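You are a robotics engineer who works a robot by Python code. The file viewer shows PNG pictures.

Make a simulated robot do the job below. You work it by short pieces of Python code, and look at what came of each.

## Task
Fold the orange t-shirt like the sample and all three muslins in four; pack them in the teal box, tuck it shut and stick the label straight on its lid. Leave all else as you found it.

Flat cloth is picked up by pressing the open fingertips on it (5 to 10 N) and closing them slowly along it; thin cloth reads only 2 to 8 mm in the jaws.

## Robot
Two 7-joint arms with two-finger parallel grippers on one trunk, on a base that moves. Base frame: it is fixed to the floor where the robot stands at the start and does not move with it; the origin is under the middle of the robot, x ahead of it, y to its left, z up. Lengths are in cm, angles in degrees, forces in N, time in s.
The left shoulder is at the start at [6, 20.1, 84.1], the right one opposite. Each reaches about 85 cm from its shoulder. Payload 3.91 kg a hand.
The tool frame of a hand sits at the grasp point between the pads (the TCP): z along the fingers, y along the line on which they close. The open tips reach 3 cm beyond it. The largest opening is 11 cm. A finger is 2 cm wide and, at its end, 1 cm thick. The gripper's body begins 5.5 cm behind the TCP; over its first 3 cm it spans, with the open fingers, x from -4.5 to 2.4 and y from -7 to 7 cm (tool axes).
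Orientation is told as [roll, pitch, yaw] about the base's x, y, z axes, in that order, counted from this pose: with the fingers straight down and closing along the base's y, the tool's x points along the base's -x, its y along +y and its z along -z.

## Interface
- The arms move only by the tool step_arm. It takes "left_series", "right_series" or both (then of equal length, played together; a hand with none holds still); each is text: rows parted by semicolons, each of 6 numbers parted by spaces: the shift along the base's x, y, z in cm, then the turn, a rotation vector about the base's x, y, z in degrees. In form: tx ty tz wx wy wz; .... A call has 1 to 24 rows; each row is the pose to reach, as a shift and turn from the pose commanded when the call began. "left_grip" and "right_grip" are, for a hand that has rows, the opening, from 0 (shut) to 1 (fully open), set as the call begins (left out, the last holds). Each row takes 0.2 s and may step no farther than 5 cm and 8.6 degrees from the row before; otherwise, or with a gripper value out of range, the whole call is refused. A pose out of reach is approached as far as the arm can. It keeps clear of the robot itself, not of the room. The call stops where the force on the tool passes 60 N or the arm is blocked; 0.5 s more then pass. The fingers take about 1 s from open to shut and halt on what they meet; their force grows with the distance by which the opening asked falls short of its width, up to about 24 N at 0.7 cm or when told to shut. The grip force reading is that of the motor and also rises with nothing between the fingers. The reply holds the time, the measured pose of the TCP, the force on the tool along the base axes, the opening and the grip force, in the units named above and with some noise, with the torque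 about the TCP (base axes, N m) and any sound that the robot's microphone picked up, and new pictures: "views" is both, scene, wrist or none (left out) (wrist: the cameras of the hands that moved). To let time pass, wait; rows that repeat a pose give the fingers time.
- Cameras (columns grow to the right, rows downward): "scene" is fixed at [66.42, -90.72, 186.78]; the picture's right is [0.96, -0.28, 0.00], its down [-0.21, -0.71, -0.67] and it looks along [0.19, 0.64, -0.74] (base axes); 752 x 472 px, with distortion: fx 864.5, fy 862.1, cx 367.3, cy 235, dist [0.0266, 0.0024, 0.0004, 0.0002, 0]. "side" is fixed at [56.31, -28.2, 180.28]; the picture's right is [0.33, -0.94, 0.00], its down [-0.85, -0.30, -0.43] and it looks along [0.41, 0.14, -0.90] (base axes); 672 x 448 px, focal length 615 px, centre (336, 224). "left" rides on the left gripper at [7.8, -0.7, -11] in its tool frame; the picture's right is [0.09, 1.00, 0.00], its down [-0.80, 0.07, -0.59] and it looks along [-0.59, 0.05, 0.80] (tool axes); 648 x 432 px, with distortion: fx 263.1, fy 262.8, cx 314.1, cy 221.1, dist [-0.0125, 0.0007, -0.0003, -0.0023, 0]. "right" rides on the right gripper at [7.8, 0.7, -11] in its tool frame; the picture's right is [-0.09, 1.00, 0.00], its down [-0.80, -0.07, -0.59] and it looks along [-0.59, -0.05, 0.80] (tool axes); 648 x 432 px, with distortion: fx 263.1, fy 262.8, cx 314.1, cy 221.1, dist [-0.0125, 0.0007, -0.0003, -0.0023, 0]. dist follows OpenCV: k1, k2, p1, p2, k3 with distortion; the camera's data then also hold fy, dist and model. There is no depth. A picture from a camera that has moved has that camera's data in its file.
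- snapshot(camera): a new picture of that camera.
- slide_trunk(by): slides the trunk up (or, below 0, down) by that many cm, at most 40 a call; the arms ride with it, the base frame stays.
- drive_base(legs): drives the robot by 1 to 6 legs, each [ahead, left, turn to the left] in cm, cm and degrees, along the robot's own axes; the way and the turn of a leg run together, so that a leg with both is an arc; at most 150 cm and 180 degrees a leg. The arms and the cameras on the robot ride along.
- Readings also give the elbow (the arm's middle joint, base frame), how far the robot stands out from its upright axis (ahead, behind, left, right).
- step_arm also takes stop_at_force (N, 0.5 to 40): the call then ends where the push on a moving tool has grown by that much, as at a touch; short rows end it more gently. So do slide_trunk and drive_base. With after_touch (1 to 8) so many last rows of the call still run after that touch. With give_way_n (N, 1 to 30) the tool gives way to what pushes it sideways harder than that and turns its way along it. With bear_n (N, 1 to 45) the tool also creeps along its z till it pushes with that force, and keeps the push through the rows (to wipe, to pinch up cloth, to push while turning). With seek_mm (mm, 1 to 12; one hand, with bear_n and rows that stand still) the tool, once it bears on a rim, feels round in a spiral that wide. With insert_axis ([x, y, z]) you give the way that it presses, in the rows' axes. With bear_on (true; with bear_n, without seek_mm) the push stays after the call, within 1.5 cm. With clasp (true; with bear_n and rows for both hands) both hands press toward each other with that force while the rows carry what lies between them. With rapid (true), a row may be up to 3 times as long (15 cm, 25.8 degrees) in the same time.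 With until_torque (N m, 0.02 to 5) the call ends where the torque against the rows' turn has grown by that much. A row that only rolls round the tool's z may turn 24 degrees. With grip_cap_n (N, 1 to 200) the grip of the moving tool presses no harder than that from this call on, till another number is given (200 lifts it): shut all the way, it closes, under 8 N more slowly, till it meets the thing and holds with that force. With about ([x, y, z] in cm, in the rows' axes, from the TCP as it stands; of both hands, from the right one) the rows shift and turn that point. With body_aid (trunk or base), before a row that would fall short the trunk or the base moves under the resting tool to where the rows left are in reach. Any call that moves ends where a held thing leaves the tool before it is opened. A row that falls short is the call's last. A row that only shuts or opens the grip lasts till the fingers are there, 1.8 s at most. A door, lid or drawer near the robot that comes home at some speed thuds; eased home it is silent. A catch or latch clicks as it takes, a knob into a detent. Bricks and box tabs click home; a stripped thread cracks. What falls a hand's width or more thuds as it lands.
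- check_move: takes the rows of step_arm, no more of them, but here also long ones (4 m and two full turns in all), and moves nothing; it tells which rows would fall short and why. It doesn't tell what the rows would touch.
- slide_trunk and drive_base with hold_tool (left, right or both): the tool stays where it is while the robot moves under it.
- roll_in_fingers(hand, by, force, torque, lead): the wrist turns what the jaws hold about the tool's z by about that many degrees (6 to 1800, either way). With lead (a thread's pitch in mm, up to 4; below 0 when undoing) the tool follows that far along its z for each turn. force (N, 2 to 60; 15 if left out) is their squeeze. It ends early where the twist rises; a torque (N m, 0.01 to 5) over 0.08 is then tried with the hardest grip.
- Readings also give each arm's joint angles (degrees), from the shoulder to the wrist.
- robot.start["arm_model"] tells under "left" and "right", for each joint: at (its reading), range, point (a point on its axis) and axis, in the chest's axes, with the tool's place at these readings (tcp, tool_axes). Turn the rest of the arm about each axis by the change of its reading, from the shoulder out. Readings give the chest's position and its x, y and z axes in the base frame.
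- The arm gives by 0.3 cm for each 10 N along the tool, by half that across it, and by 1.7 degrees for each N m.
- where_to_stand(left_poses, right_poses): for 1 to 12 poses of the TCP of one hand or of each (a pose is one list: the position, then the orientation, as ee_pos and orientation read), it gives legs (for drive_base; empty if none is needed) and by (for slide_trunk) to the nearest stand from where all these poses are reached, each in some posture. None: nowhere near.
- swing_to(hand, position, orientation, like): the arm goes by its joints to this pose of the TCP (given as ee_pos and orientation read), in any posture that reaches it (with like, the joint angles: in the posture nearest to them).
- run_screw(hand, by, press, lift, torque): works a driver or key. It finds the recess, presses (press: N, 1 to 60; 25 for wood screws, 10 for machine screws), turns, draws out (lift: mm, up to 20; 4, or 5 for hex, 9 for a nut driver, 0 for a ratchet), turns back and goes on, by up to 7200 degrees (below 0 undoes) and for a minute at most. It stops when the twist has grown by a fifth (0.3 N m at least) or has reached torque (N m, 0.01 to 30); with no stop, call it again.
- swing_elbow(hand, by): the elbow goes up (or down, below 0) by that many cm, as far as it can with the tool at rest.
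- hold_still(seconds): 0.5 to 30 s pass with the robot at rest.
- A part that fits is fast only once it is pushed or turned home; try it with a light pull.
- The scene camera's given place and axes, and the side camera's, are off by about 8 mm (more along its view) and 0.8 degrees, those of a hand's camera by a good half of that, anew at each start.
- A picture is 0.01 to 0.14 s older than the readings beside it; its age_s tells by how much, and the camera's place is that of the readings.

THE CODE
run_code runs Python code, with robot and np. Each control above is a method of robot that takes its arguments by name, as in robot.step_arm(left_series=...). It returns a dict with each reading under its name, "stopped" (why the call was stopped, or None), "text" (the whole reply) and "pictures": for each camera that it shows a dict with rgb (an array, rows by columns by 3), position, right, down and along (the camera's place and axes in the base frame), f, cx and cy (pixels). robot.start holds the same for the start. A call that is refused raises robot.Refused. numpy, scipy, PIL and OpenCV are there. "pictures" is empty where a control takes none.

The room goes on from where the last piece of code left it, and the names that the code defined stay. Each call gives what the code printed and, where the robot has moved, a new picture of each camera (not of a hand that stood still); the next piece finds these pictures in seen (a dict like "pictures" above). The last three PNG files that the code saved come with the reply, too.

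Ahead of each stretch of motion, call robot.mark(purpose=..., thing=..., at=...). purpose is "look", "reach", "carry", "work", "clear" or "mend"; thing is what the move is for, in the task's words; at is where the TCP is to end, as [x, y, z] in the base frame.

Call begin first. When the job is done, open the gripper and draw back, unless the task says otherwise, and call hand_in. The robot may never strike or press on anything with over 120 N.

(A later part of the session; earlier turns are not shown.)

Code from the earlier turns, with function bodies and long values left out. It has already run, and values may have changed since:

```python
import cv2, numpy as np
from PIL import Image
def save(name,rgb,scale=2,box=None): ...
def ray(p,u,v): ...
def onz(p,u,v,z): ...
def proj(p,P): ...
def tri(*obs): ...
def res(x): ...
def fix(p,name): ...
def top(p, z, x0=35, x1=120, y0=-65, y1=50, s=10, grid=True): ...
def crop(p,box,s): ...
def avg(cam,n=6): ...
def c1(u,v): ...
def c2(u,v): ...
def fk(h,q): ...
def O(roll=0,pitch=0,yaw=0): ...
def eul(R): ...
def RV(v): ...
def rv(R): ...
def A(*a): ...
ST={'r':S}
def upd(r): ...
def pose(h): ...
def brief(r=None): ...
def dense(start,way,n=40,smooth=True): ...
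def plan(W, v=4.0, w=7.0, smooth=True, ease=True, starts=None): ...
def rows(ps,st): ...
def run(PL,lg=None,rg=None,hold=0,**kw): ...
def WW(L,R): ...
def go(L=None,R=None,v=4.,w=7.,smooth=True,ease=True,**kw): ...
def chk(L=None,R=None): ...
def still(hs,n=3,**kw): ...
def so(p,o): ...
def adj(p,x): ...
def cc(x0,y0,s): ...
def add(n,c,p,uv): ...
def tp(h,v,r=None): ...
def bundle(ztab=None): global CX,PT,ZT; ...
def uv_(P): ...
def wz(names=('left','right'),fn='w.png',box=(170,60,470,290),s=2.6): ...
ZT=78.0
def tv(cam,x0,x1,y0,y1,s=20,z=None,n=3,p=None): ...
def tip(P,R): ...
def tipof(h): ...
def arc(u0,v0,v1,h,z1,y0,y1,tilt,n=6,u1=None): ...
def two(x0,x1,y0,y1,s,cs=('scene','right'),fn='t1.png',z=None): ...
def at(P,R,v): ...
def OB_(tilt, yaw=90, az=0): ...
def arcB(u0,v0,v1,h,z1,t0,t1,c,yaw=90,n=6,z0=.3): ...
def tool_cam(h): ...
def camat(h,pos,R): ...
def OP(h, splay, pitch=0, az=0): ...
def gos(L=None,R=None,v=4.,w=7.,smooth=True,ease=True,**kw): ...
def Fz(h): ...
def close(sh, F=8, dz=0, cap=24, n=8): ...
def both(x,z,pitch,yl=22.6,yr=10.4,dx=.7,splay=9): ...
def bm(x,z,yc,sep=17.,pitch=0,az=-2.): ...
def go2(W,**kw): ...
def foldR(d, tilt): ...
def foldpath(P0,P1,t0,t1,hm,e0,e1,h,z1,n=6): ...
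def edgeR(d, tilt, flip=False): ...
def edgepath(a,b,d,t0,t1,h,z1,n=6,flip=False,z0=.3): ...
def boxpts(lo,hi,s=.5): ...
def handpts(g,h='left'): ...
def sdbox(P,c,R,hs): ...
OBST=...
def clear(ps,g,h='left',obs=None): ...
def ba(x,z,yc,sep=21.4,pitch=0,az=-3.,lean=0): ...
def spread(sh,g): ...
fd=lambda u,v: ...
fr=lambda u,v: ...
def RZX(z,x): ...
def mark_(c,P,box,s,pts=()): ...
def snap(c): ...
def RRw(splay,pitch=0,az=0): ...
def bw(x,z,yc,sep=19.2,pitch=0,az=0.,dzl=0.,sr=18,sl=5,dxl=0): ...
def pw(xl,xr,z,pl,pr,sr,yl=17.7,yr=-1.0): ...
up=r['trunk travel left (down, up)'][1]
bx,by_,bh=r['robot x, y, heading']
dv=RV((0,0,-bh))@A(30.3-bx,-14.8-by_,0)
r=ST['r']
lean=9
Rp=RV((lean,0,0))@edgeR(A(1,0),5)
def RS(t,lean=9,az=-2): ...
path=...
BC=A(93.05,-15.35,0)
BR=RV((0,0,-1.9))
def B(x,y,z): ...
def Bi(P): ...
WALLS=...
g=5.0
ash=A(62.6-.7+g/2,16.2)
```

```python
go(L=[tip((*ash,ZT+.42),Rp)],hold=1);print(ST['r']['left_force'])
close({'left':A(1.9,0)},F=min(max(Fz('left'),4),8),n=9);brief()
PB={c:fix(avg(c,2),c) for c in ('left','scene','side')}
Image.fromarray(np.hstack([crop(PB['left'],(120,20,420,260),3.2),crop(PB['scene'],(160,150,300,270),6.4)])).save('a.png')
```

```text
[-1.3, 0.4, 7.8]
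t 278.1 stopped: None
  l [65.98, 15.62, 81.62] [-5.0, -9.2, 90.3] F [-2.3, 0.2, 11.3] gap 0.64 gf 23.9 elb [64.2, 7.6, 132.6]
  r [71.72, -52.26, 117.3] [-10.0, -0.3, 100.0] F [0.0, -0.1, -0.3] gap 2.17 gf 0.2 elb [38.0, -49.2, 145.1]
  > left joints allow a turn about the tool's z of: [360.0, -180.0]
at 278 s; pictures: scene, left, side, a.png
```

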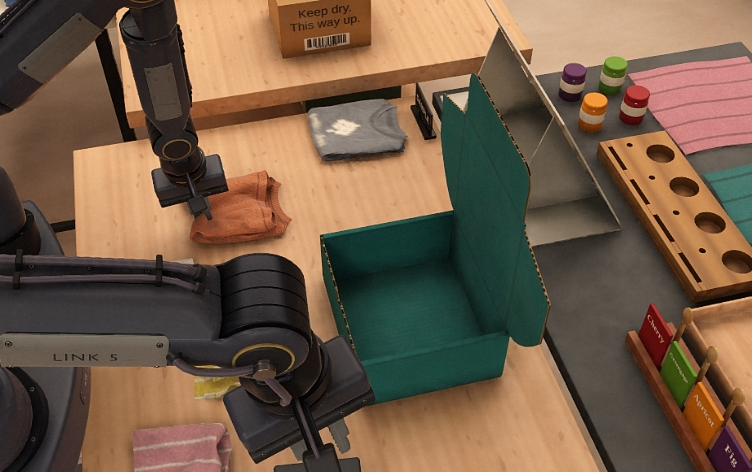

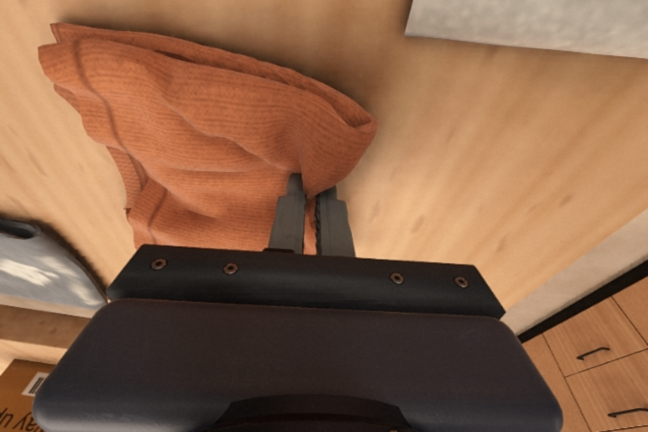

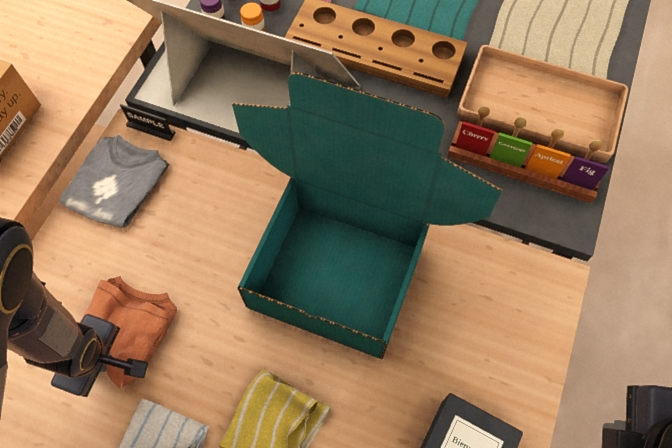

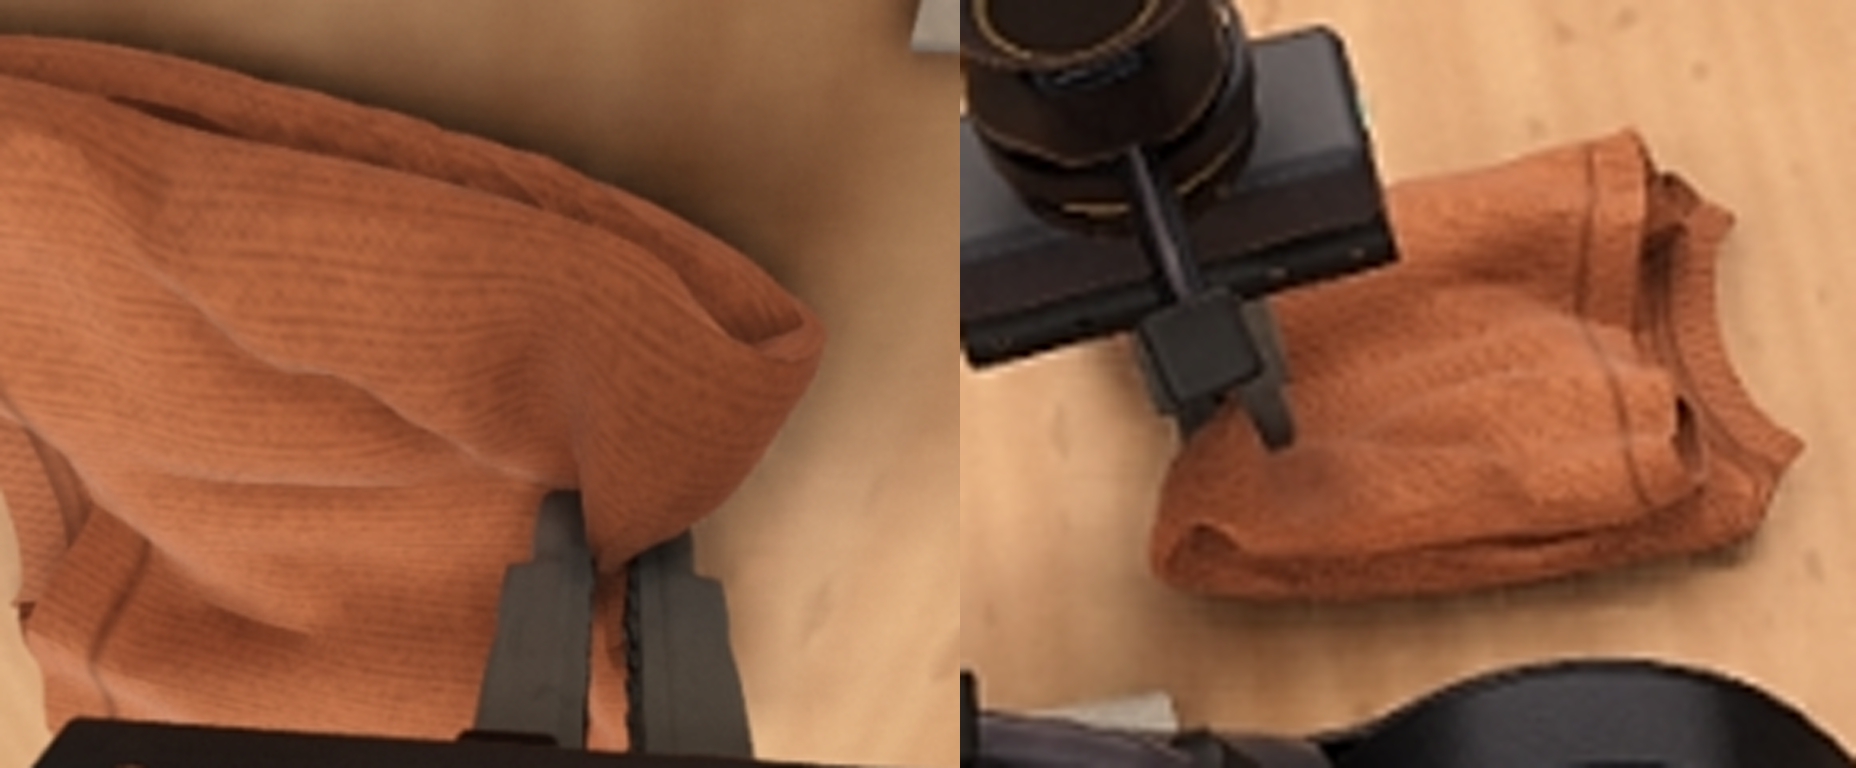

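```python
brief()
robot.mark(purpose='carry',thing='orange t-shirt',at=[92.5,-21.5,85])
gos(L=[tip((66.6,16.1,ZT+3.5),Rp),tip((69.3,16.1,ZT+9),Rp),tip((73.5,16.1,ZT+13.6),Rp),tip((78.5,15.5,ZT+18.5),RV((0,0,-5))@Rp),tip((86,12.5,ZT+21),RV((0,0,-48))@Rp),tip((92.3,8,ZT+21),RS(3))],v=2.6,w=5.5,hold=2,grip_cap_n=200);brief()
PB={c:fix(avg(c,2),c) for c in ('left','scene','side')}
Image.fromarray(np.hstack([crop(PB['left'],(220,20,420,260),3.2),crop(PB['scene'],(320,90,460,250),4.8)])).save('a.png')
```

```text
t 278.1 stopped: None
  l [65.98, 15.62, 81.62] [-5.0, -9.2, 90.3] F [-2.3, 0.2, 11.3] gap 0.64 gf 23.9 elb [64.2, 7.6, 132.6]
  r [71.72, -52.26, 117.3] [-10.0, -0.3, 100.0] F [0.0, -0.1, -0.3] gap 2.17 gf 0.2 elb [38.0, -49.2, 145.1]
  > left joints allow a turn about the tool's z of: [360.0, -180.0]
t 284.8 stopped: None
  l [91.88, 7.87, 101.5] [3.3, -9.0, -2.6] F [-0.5, -0.3, -0.7] gap 0.55 gf 23.8 elb [61.0, 10.9, 136.2]
  r [71.74, -52.22, 117.32] [-10.0, -0.3, 100.0] F [0.0, -0.2, 0.0] gap 2.17 gf 0.0 elb [37.9, -49.1, 145.1]
  > left joints allow a turn about the tool's z of: [200.0, -200.0]
at 286 s; pictures: scene, left, side, a.png
```

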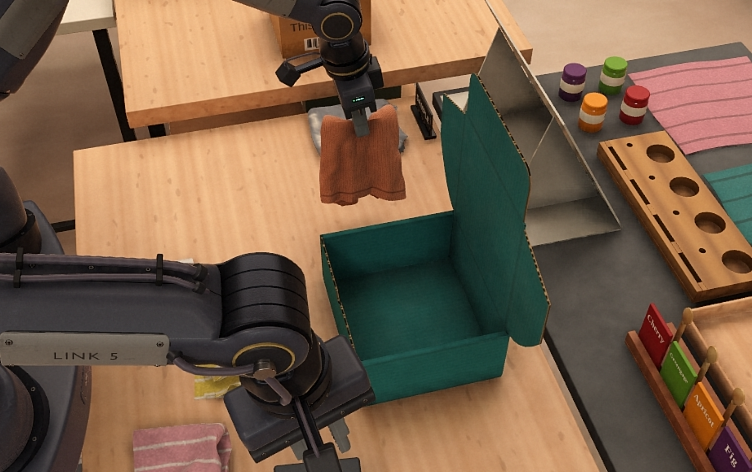

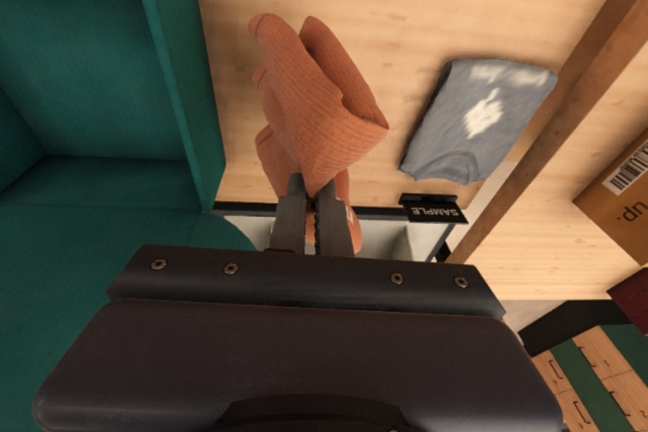

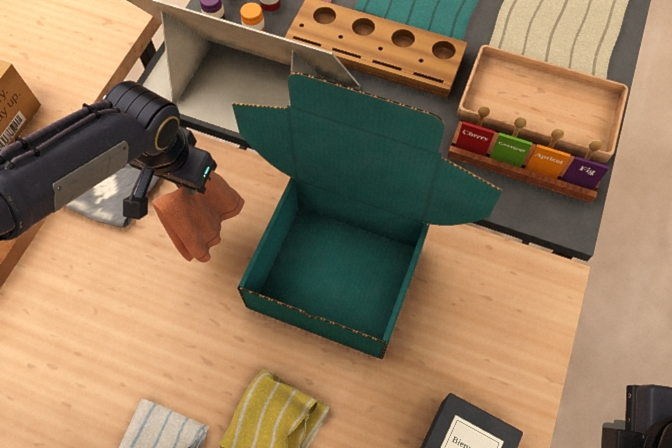

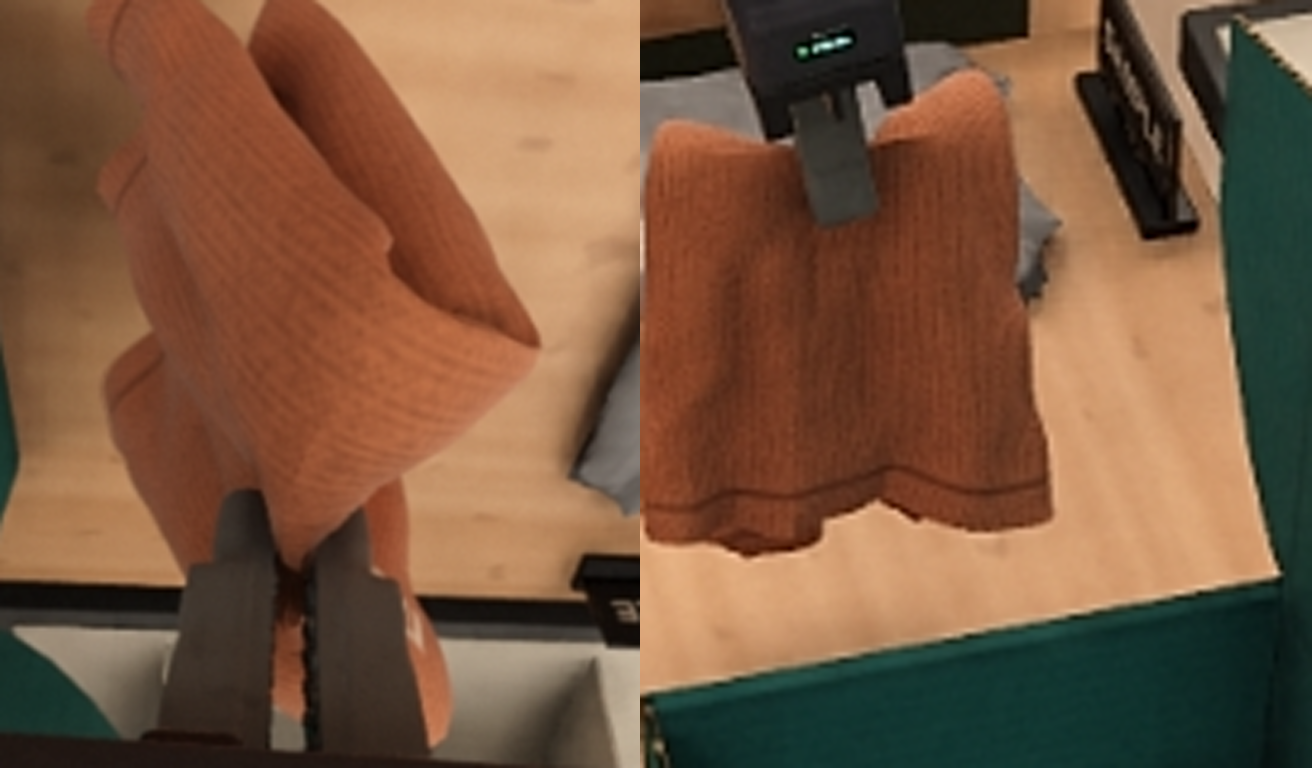

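```python
print(tri((PB['scene'],321,201),(PB['left'],258,14)))
print(tri((PB['scene'],406,199),(PB['left'],255,140)))
for uv in ((321,201),(406,199),(322,118),(396,106),(343,206)):
    o,d=ray(PB['scene'],*uv);print(uv,[(o+d*(y-o[1])/d[1]).round(1) for y in (5,8,11)])
```

```text
(array([84.83,  4.37, 88.52]), [0.14, 0.14])
(array([97.5 ,  2.78, 85.81]), [1.15, 1.15])
(321, 201) [array([84.8,  5. , 87.9]), array([85.4,  8. , 84.8]), array([86. , 11. , 81.7])]
(406, 199) [array([99.2,  5. , 84.2]), array([100.3,   8. ,  81. ]), array([101.3,  11. ,  77.8])]
(322, 118) [array([ 85.8,   5. , 104.9]), array([ 86.4,   8. , 102.3]), array([87.1, 11. , 99.7])]
(396, 106) [array([ 97.1,   5. , 104.5]), array([ 98.1,   8. , 101.9]), array([99.1, 11. , 99.3])]
(343, 206) [array([88.4,  5. , 85.7]), array([89.1,  8. , 82.5]), array([89.8, 11. , 79.3])]
at 286 s; pictures: none, as the robot has not moved
```

```python
path=[tip((93.2,2.5,ZT+18.3),RS(8)),tip((93.3,-4.5,ZT+16),RS(16)),tip((93.2,-10.3,ZT+10),RS(22)),tip((93.1,-14,ZT+6),RS(20)),tip((93,-17,ZT+4.6),RS(14)),tip((92.9,-19.6,ZT+4.2),RS(7))]
PL=plan(WW(path,None),2.0,6);print(clear(PL['left'],.7,'left',WALLS))
gos(L=path,v=2.0,w=6,hold=1);brief()
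PB={c:fix(avg(c,2),c) for c in ('left','scene','side')}
Image.fromarray(np.hstack([crop(PB['side'],(220,160,440,370),3.6),crop(PB['scene'],(300,190,520,400),3.6)])).save('a.png')
```

```text
{('body', 'rw'): 0.4, ('upper', 'rw'): 2.9}
t 290.5 stopped: None
  l [92.37, -19.93, 85.13] [7.1, -8.8, -3.4] F [-0.3, 0.1, -0.3] gap 0.55 gf 24.1 elb [66.1, -8.2, 121.5]
  r [71.75, -52.29, 117.29] [-10.0, -0.3, 100.0] F [0.1, -0.4, 0.0] gap 2.17 gf 0.0 elb [37.9, -49.1, 145.1]
  > left joints allow a turn about the tool's z of: [220.0, -150.0]
at 291 s; pictures: scene, left, side, a.png
```

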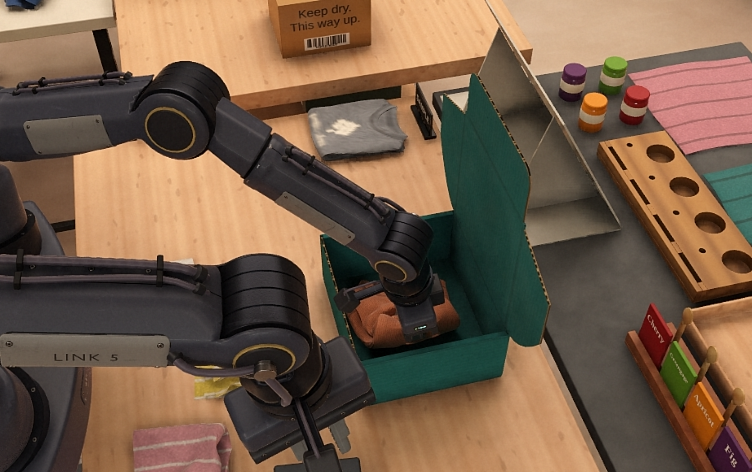

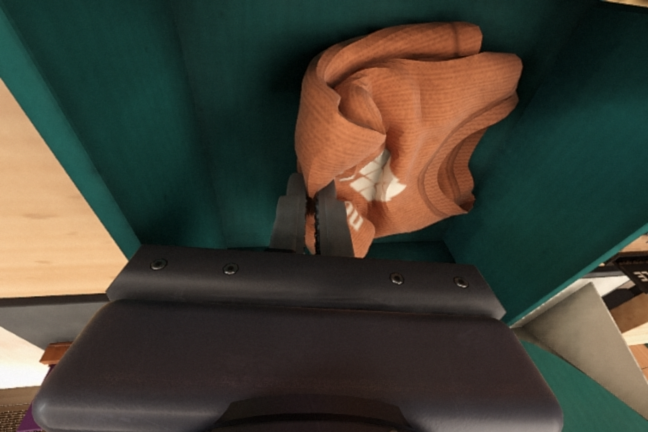

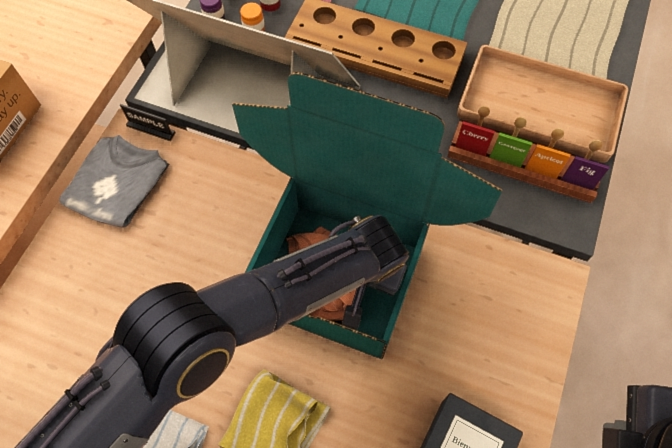

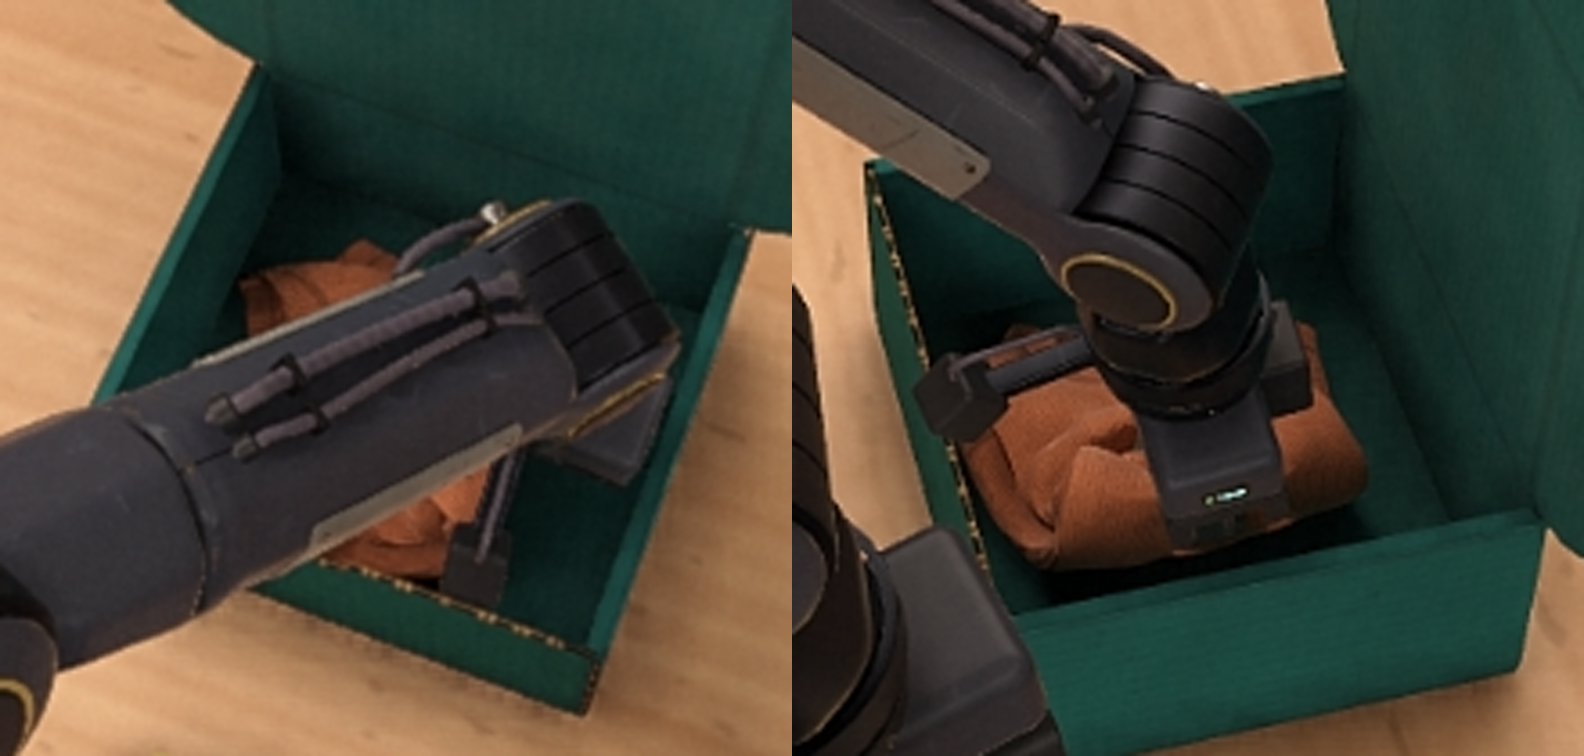

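```python
Image.fromarray(np.hstack([tv(c,80,106,-29,-1,s=21,z=ZT+1.6,p=avg(c,2)) for c in ('left','side','scene')])).save('t1.png')
Image.fromarray(crop(PB['left'],(260,0,560,260),4)).save('a.png')
```

```text
at 291 s; pictures: t1.png, a.png
```

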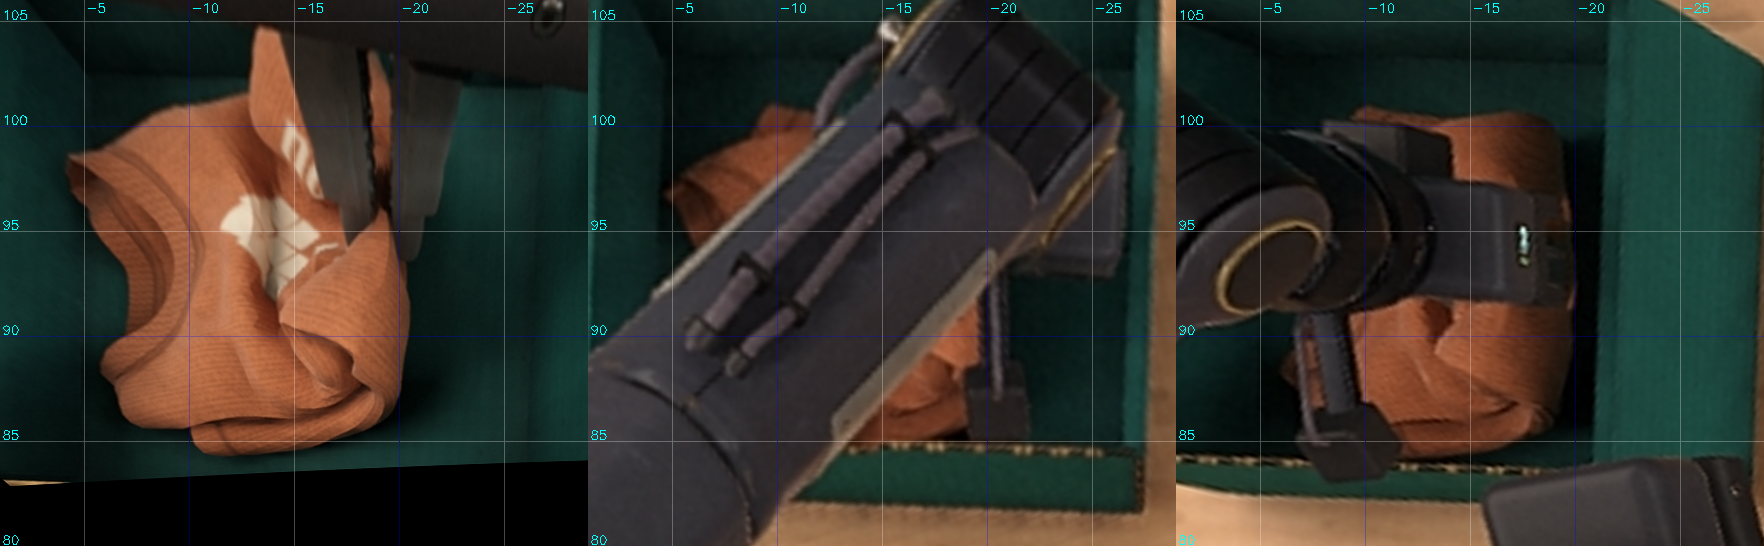

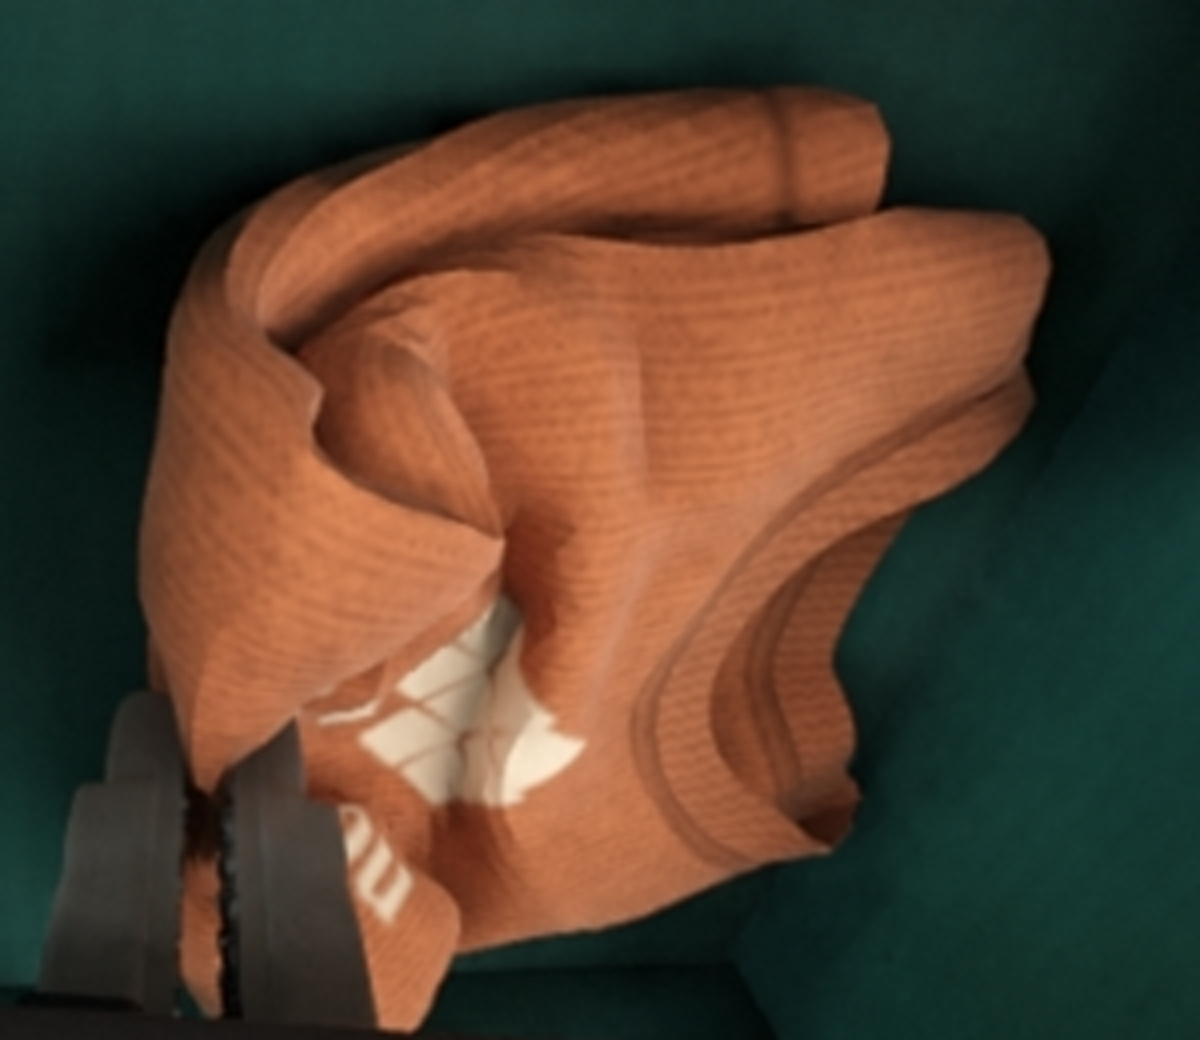

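```python
R0=RS(0)
pth=[tip((93.3,-21.4,ZT+3.5),R0)]
print(clear(pth,.6,'left',WALLS),clear([tip((93.3,-22.7,ZT+3.5),R0)],3.2,'left',WALLS))
gos(L=pth,v=1.5)
robot.mark(purpose='clear',thing='orange t-shirt',at=[92.8,-22.7,86])
run({'left':[tip((93.3,-21.4-1.3*f,ZT+3.5),R0) for f in(.2,.7,1,1,1)]},lg=3.2);brief()
Image.fromarray(crop(avg('left',2),(240,0,580,260),3.6)).save('a.png')
```

```text
{('body', 'rw'): 0.9} {('fing', 'rw'): 0.8, ('body', 'rw'): 0.9}
t 292.8 stopped: None
  l [92.86, -22.71, 84.39] [0.3, -8.8, -2.3] F [-0.5, -0.4, -0.2] gap 3.23 gf 0.1 elb [66.6, -7.8, 120.0]
  r [71.75, -52.29, 117.29] [-10.0, -0.3, 100.0] F [0.1, -0.2, -0.1] gap 2.17 gf 0.1 elb [37.9, -49.1, 145.1]
  > left joints allow a turn about the tool's z of: [210.0, -150.0]
at 293 s; pictures: scene, left, side, a.png
```

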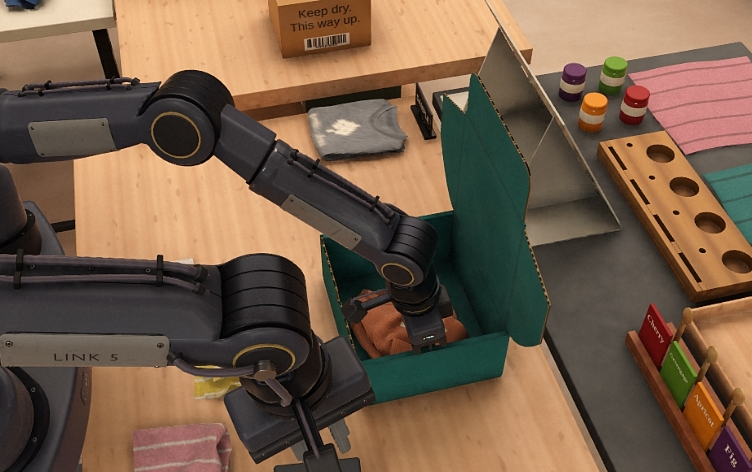

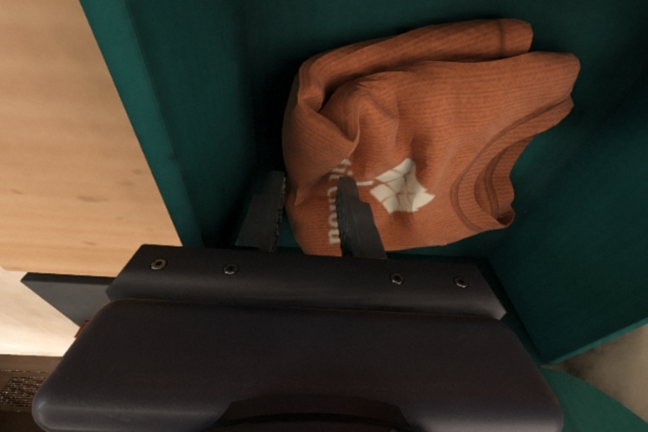

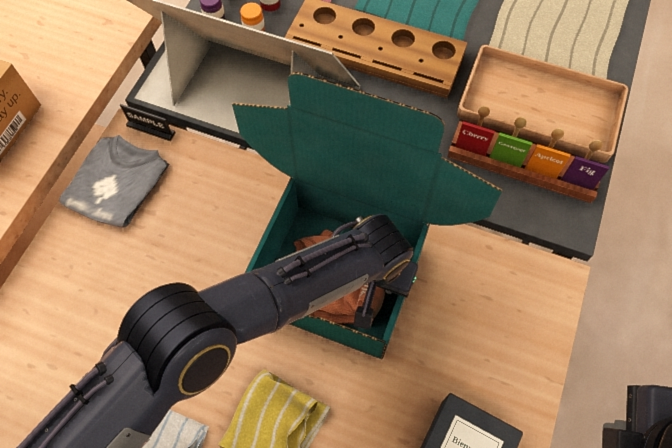

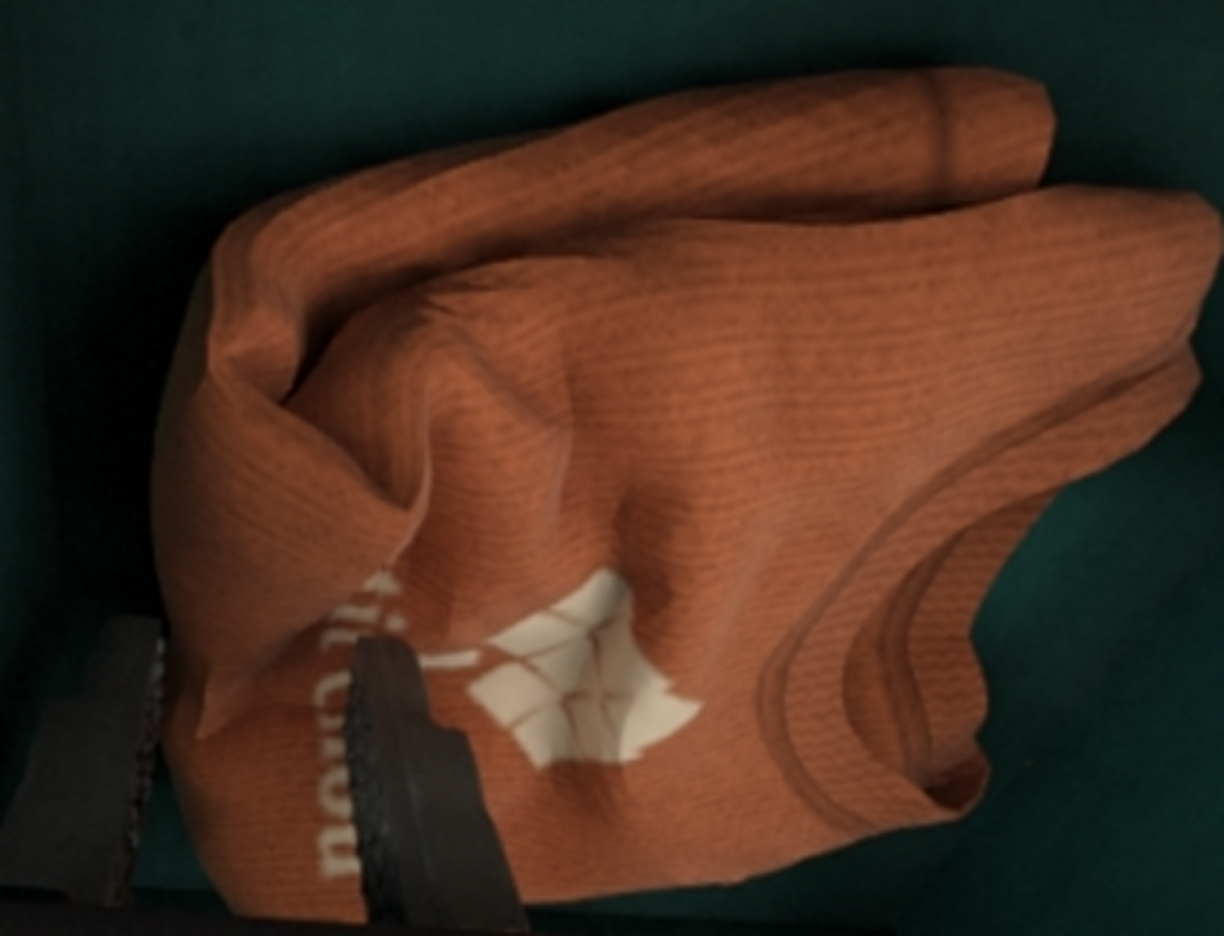

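```python
PB={c:fix(avg(c,3),c) for c in ('left','scene','side')}
o,d=ray(PB['left'],355,144);pts=[o+d*(z-o[2])/d[2] for z in (82,83,84,85,86)];print(np.round(pts,1))
Image.fromarray(np.hstack([mark_('scene',PB,(340,280,480,380),6,pts),mark_('side',PB,(300,250,420,350),6,pts)])).save('a.png')
```

```text
[[ 89.9 -20.5  82. ]
 [ 89.3 -20.7  83. ]
 [ 88.8 -20.9  84. ]
 [ 88.2 -21.   85. ]
 [ 87.7 -21.2  86. ]]
at 293 s; pictures: a.png
```

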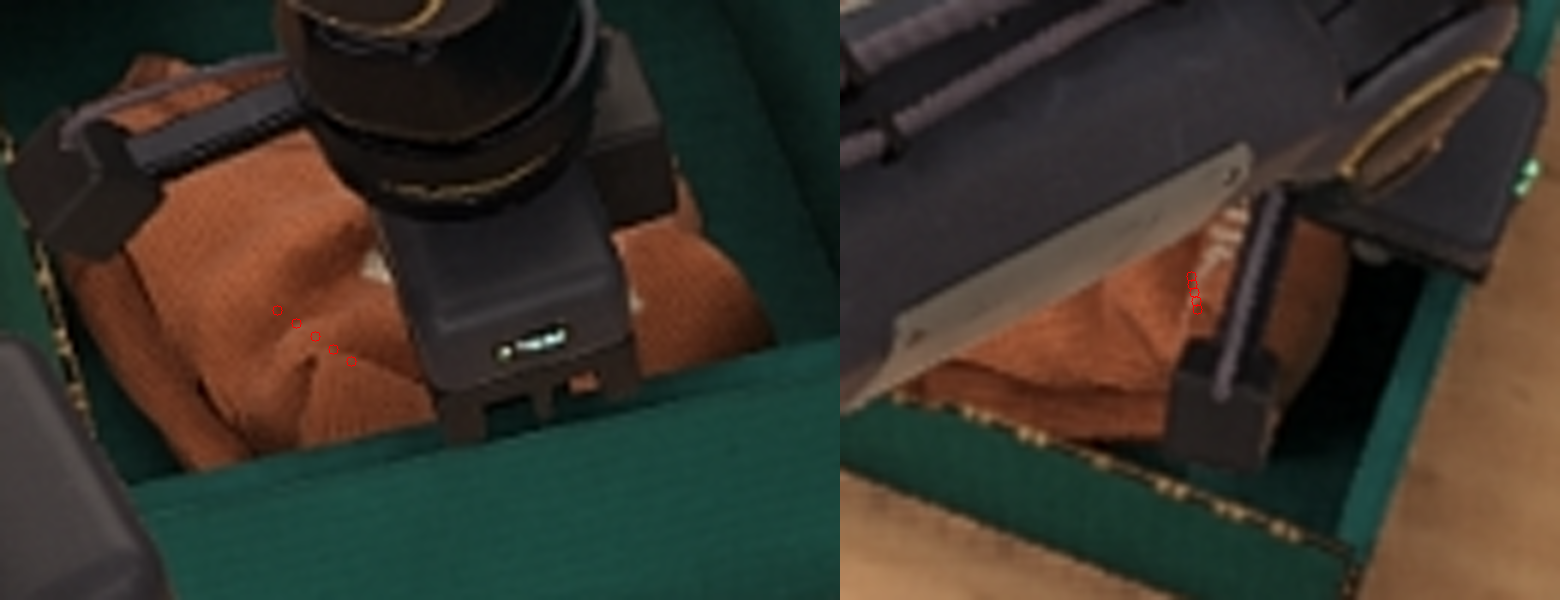

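```python
robot.mark(purpose='work',thing='orange t-shirt, raised corner',at=[87.5,-23.8,84.5])
gos(L=[tip((93.3,-22,ZT+6.8),R0)],v=2.5)
pth=[tip((92,-18.5,ZT+6.6),R0),tip((90.7,-17.3,ZT+4.6),R0),tip((90,-19,ZT+3.6),R0),tip((88.9,-21.6,ZT+3.5),R0),tip((88,-23.8,ZT+3.5),R0)]
print(clear(pth,0,'left',WALLS))
gos(L=pth,v=1.6,lg=0,grip_cap_n=15)
gos(L=[tip((88,-23.3,ZT+7),R0),tip((88.5,-17,ZT+15),R0)],v=3.5,grip_cap_n=200);brief()
Image.fromarray(np.hstack([tv(c,80,106,-29,-1,s=24,z=ZT+1.8,p=avg(c,3)) for c in ('left','side')])).save('t1.png')
```

```text
{('body', 'rw'): 0.9, ('body', 'front'): 2.1, ('fing', 'rw'): 1.2}
t 298.7 stopped: None
  l [87.96, -16.95, 95.88] [0.0, -8.9, -2.1] F [-0.5, -0.5, -0.4] gap 0.0 gf 18.7 elb [62.8, -2.2, 133.4]
  r [71.75, -52.3, 117.29] [-10.0, -0.3, 100.0] F [0.3, -0.2, 0.0] gap 2.17 gf 0.1 elb [38.0, -49.1, 145.1]
  > left joints allow a turn about the tool's z of: [230.0, -180.0]
at 299 s; pictures: scene, left, side, t1.png
```

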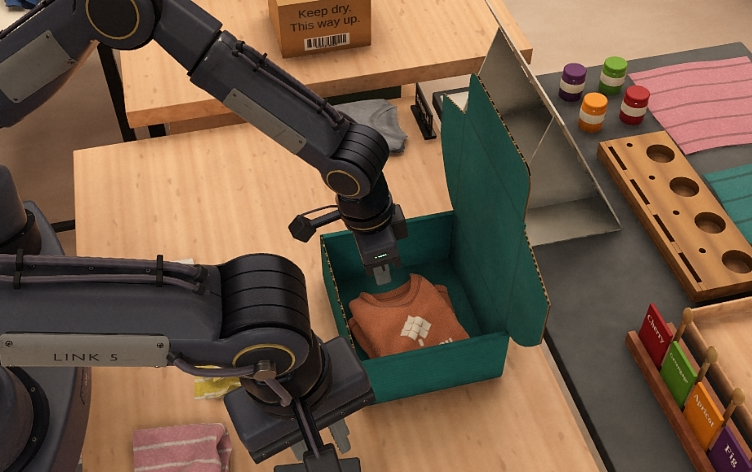

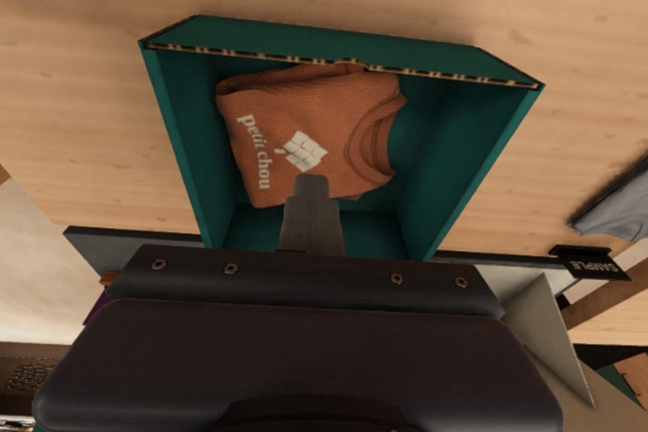

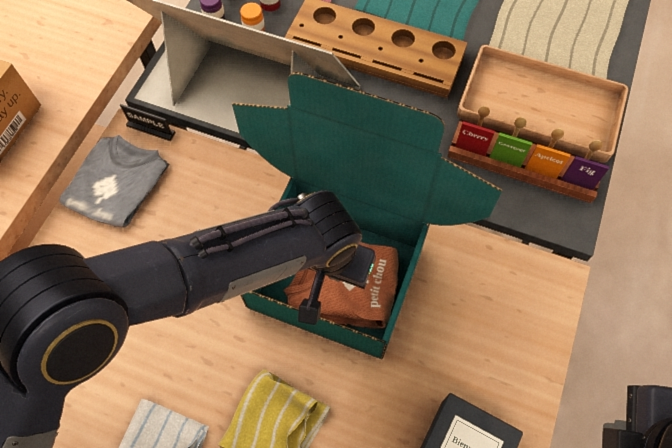

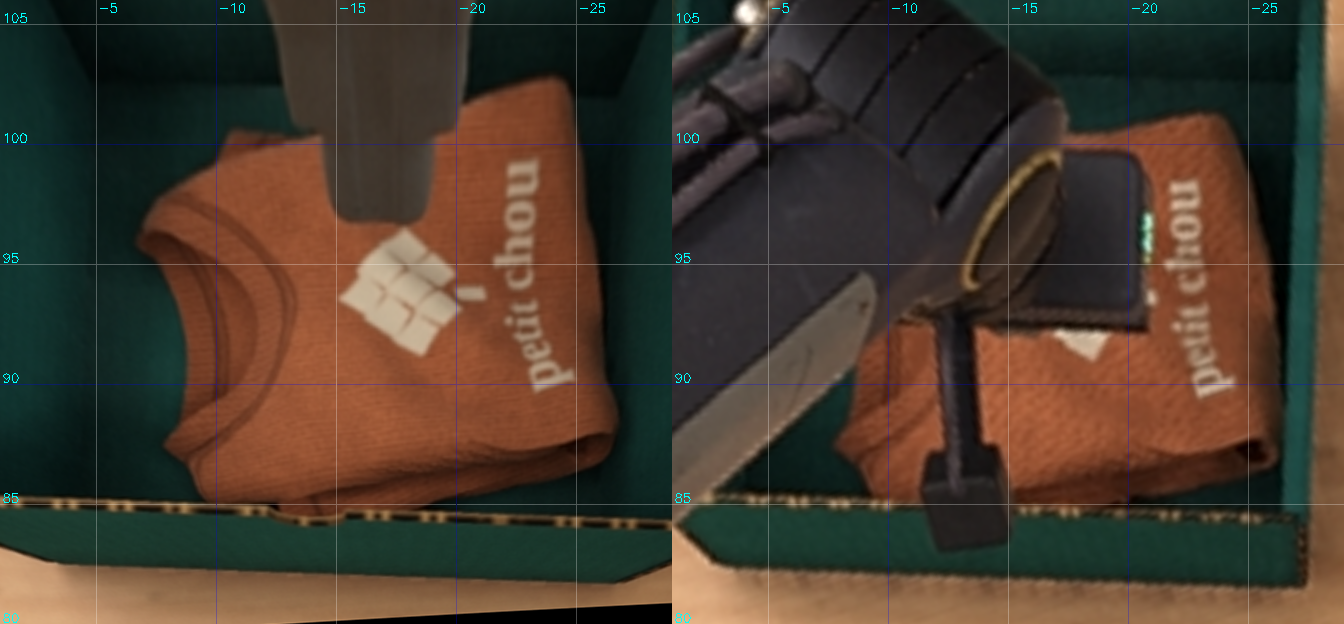

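```python
def RS2(t,lean,az=-2): return RV((0,0,az))@RV((0,-lean,0))@RV((t,0,0))@O()
pth=[tip((96.5,-22.5,ZT+9),RS2(-20,12)),tip((98.6,-25.3,ZT+4.2),RS2(-27,14)),tip((98.6,-25.7,ZT+1.5),RS2(-29,14)),tip((95,-25.3,ZT+1.4),RS2(-29,6)),tip((91.5,-25.1,ZT+1.4),RS2(-29,0)),tip((89.5,-25.1,ZT+1.5),RS2(-29,-3)),tip((89.5,-24.9,ZT+5),RS2(-25,0)),tip((88,-17,ZT+15),RS2(-5,5))]
for p_ in pth: print(clear([p_],0,'left',WALLS))
PL=plan(WW(pth,None),2.0,6);print(clear(PL['left'],0,'left',WALLS));chk(L=pth)
```

```text
{}
{('fing', 'rw'): 0.7, ('body', 'back'): 1.2, ('body', 'rw'): 2.7, ('body', 'lid'): 1.4, ('body', 'dust'): 1.5, ('upper', 'back'): 1.9, ('upper', 'lid'): 0.9, ('upper', 'dust'): 0.9}
{('fing', 'rw'): 0.3, ('body', 'back'): 1.1, ('body', 'rw'): 0.3, ('body', 'lid'): 2.1, ('body', 'dust'): 2.2, ('upper', 'back'): 0.7, ('upper', 'lid'): 1.1, ('upper', 'dust'): 1.2, ('wrist', 'lid'): 3.0, ('wrist', 'dust'): 3.0}
{('fing', 'rw'): 0.6, ('body', 'rw'): 0.9, ('cam', 'front'): 1.6}
{('fing', 'rw'): 0.7, ('body', 'rw'): 1.2, ('cam', 'front'): 0.8}
{('fing', 'rw'): 0.6, ('body', 'rw'): 1.0, ('cam', 'front'): 1.3}
{('fing', 'rw'): 0.8}
{}
{('fing', 'rw'): 0.4, ('body', 'lid'): 1.4, ('body', 'dust'): 1.5, ('upper', 'lid'): 0.8, ('upper', 'dust'): 0.9, ('body', 'back'): 1.1, ('body', 'rw'): 0.5, ('upper', 'back'): 0.8, ('cam', 'front'): 0.7}
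every row is in reach
at 299 s; pictures: scene, side
```

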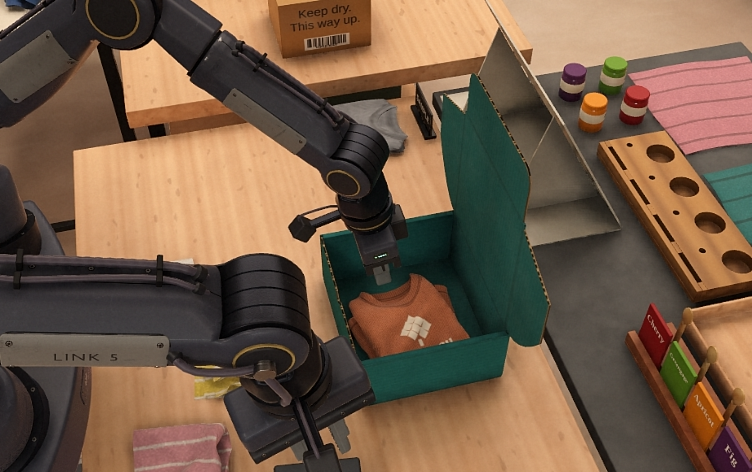

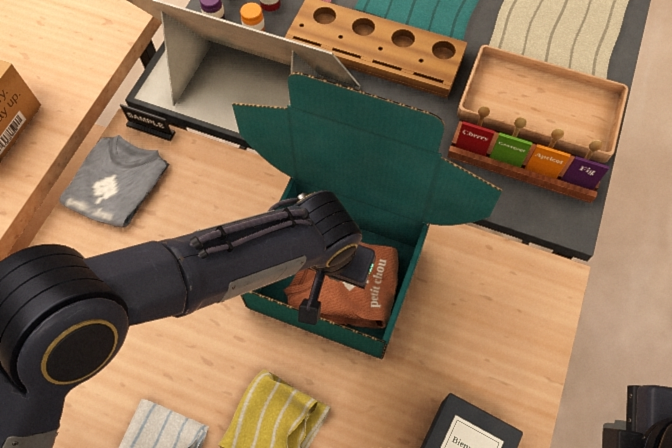

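```python
pth=[tip((96.3,-22.5,ZT+9),RS2(-22,12)),tip((98.3,-25.3,ZT+4.2),RS2(-30,13)),tip((98.3,-25.7,ZT+1.65),RS2(-31,13)),tip((95,-25.3,ZT+1.55),RS2(-31,3)),tip((91.5,-25.1,ZT+1.55),RS2(-31,-3)),tip((89.5,-25.1,ZT+1.6),RS2(-31,-5)),tip((89.5,-25.0,ZT+5),RS2(-27,-2)),tip((88,-17,ZT+15),RS2(-5,5))]
robot.mark(purpose='work',thing='orange t-shirt, off the wall',at=[89.7,-23.5,82.2])
gos(L=pth[:3],v=2.8,w=6);brief()
Image.fromarray(crop(avg('left',2),(200,0,600,260),3)).save('a.png')
if np.linalg.norm(ST['r']['left_force'])<3:
    gos(L=pth[3:6],v=1.5,w=4);brief()
    gos(L=pth[6:],v=3,w=6);brief()
    Image.fromarray(np.hstack([tv(c,80,106,-29,-1,s=24,z=ZT+1.8,p=avg(c,3)) for c in ('left','side')])).save('t1.png')
```

```text
t 300.9 stopped: None
  l [97.83, -24.19, 82.08] [-31.0, -13.3, -1.9] F [-0.4, -1.5, 0.6] gap 0.0 gf 18.6 elb [69.2, 0.1, 112.8]
  r [71.74, -52.29, 117.3] [-10.0, -0.3, 100.0] F [0.1, -0.5, -0.3] gap 2.17 gf 0.1 elb [37.9, -49.0, 145.2]
  > left joints allow a turn about the tool's z of: [180.0, -180.0]
t 303.2 stopped: None
  l [89.82, -23.52, 82.12] [-31.0, 5.3, -1.7] F [-0.3, -1.3, -0.6] gap 0.0 gf 18.8 elb [69.5, 2.1, 115.9]
  r [71.75, -52.29, 117.3] [-10.0, -0.3, 100.0] F [0.0, -0.5, -0.2] gap 2.17 gf 0.0 elb [37.9, -49.1, 145.1]
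  > left joints allow a turn about the tool's z of: [200.0, -180.0]
t 305.1 stopped: None
  l [87.71, -16.76, 95.96] [-5.0, -5.1, -2.3] F [-0.5, -0.7, -0.5] gap 0.0 gf 19.1 elb [63.9, 0.5, 132.6]
  r [71.75, -52.29, 117.29] [-10.0, -0.3, 100.0] F [0.1, -0.5, 0.1] gap 2.17 gf 0.1 elb [38.0, -49.1, 145.1]
  > left joints allow a turn about the tool's z of: [220.0, -180.0]
at 305 s; pictures: scene, left, side, a.png, t1.png
```

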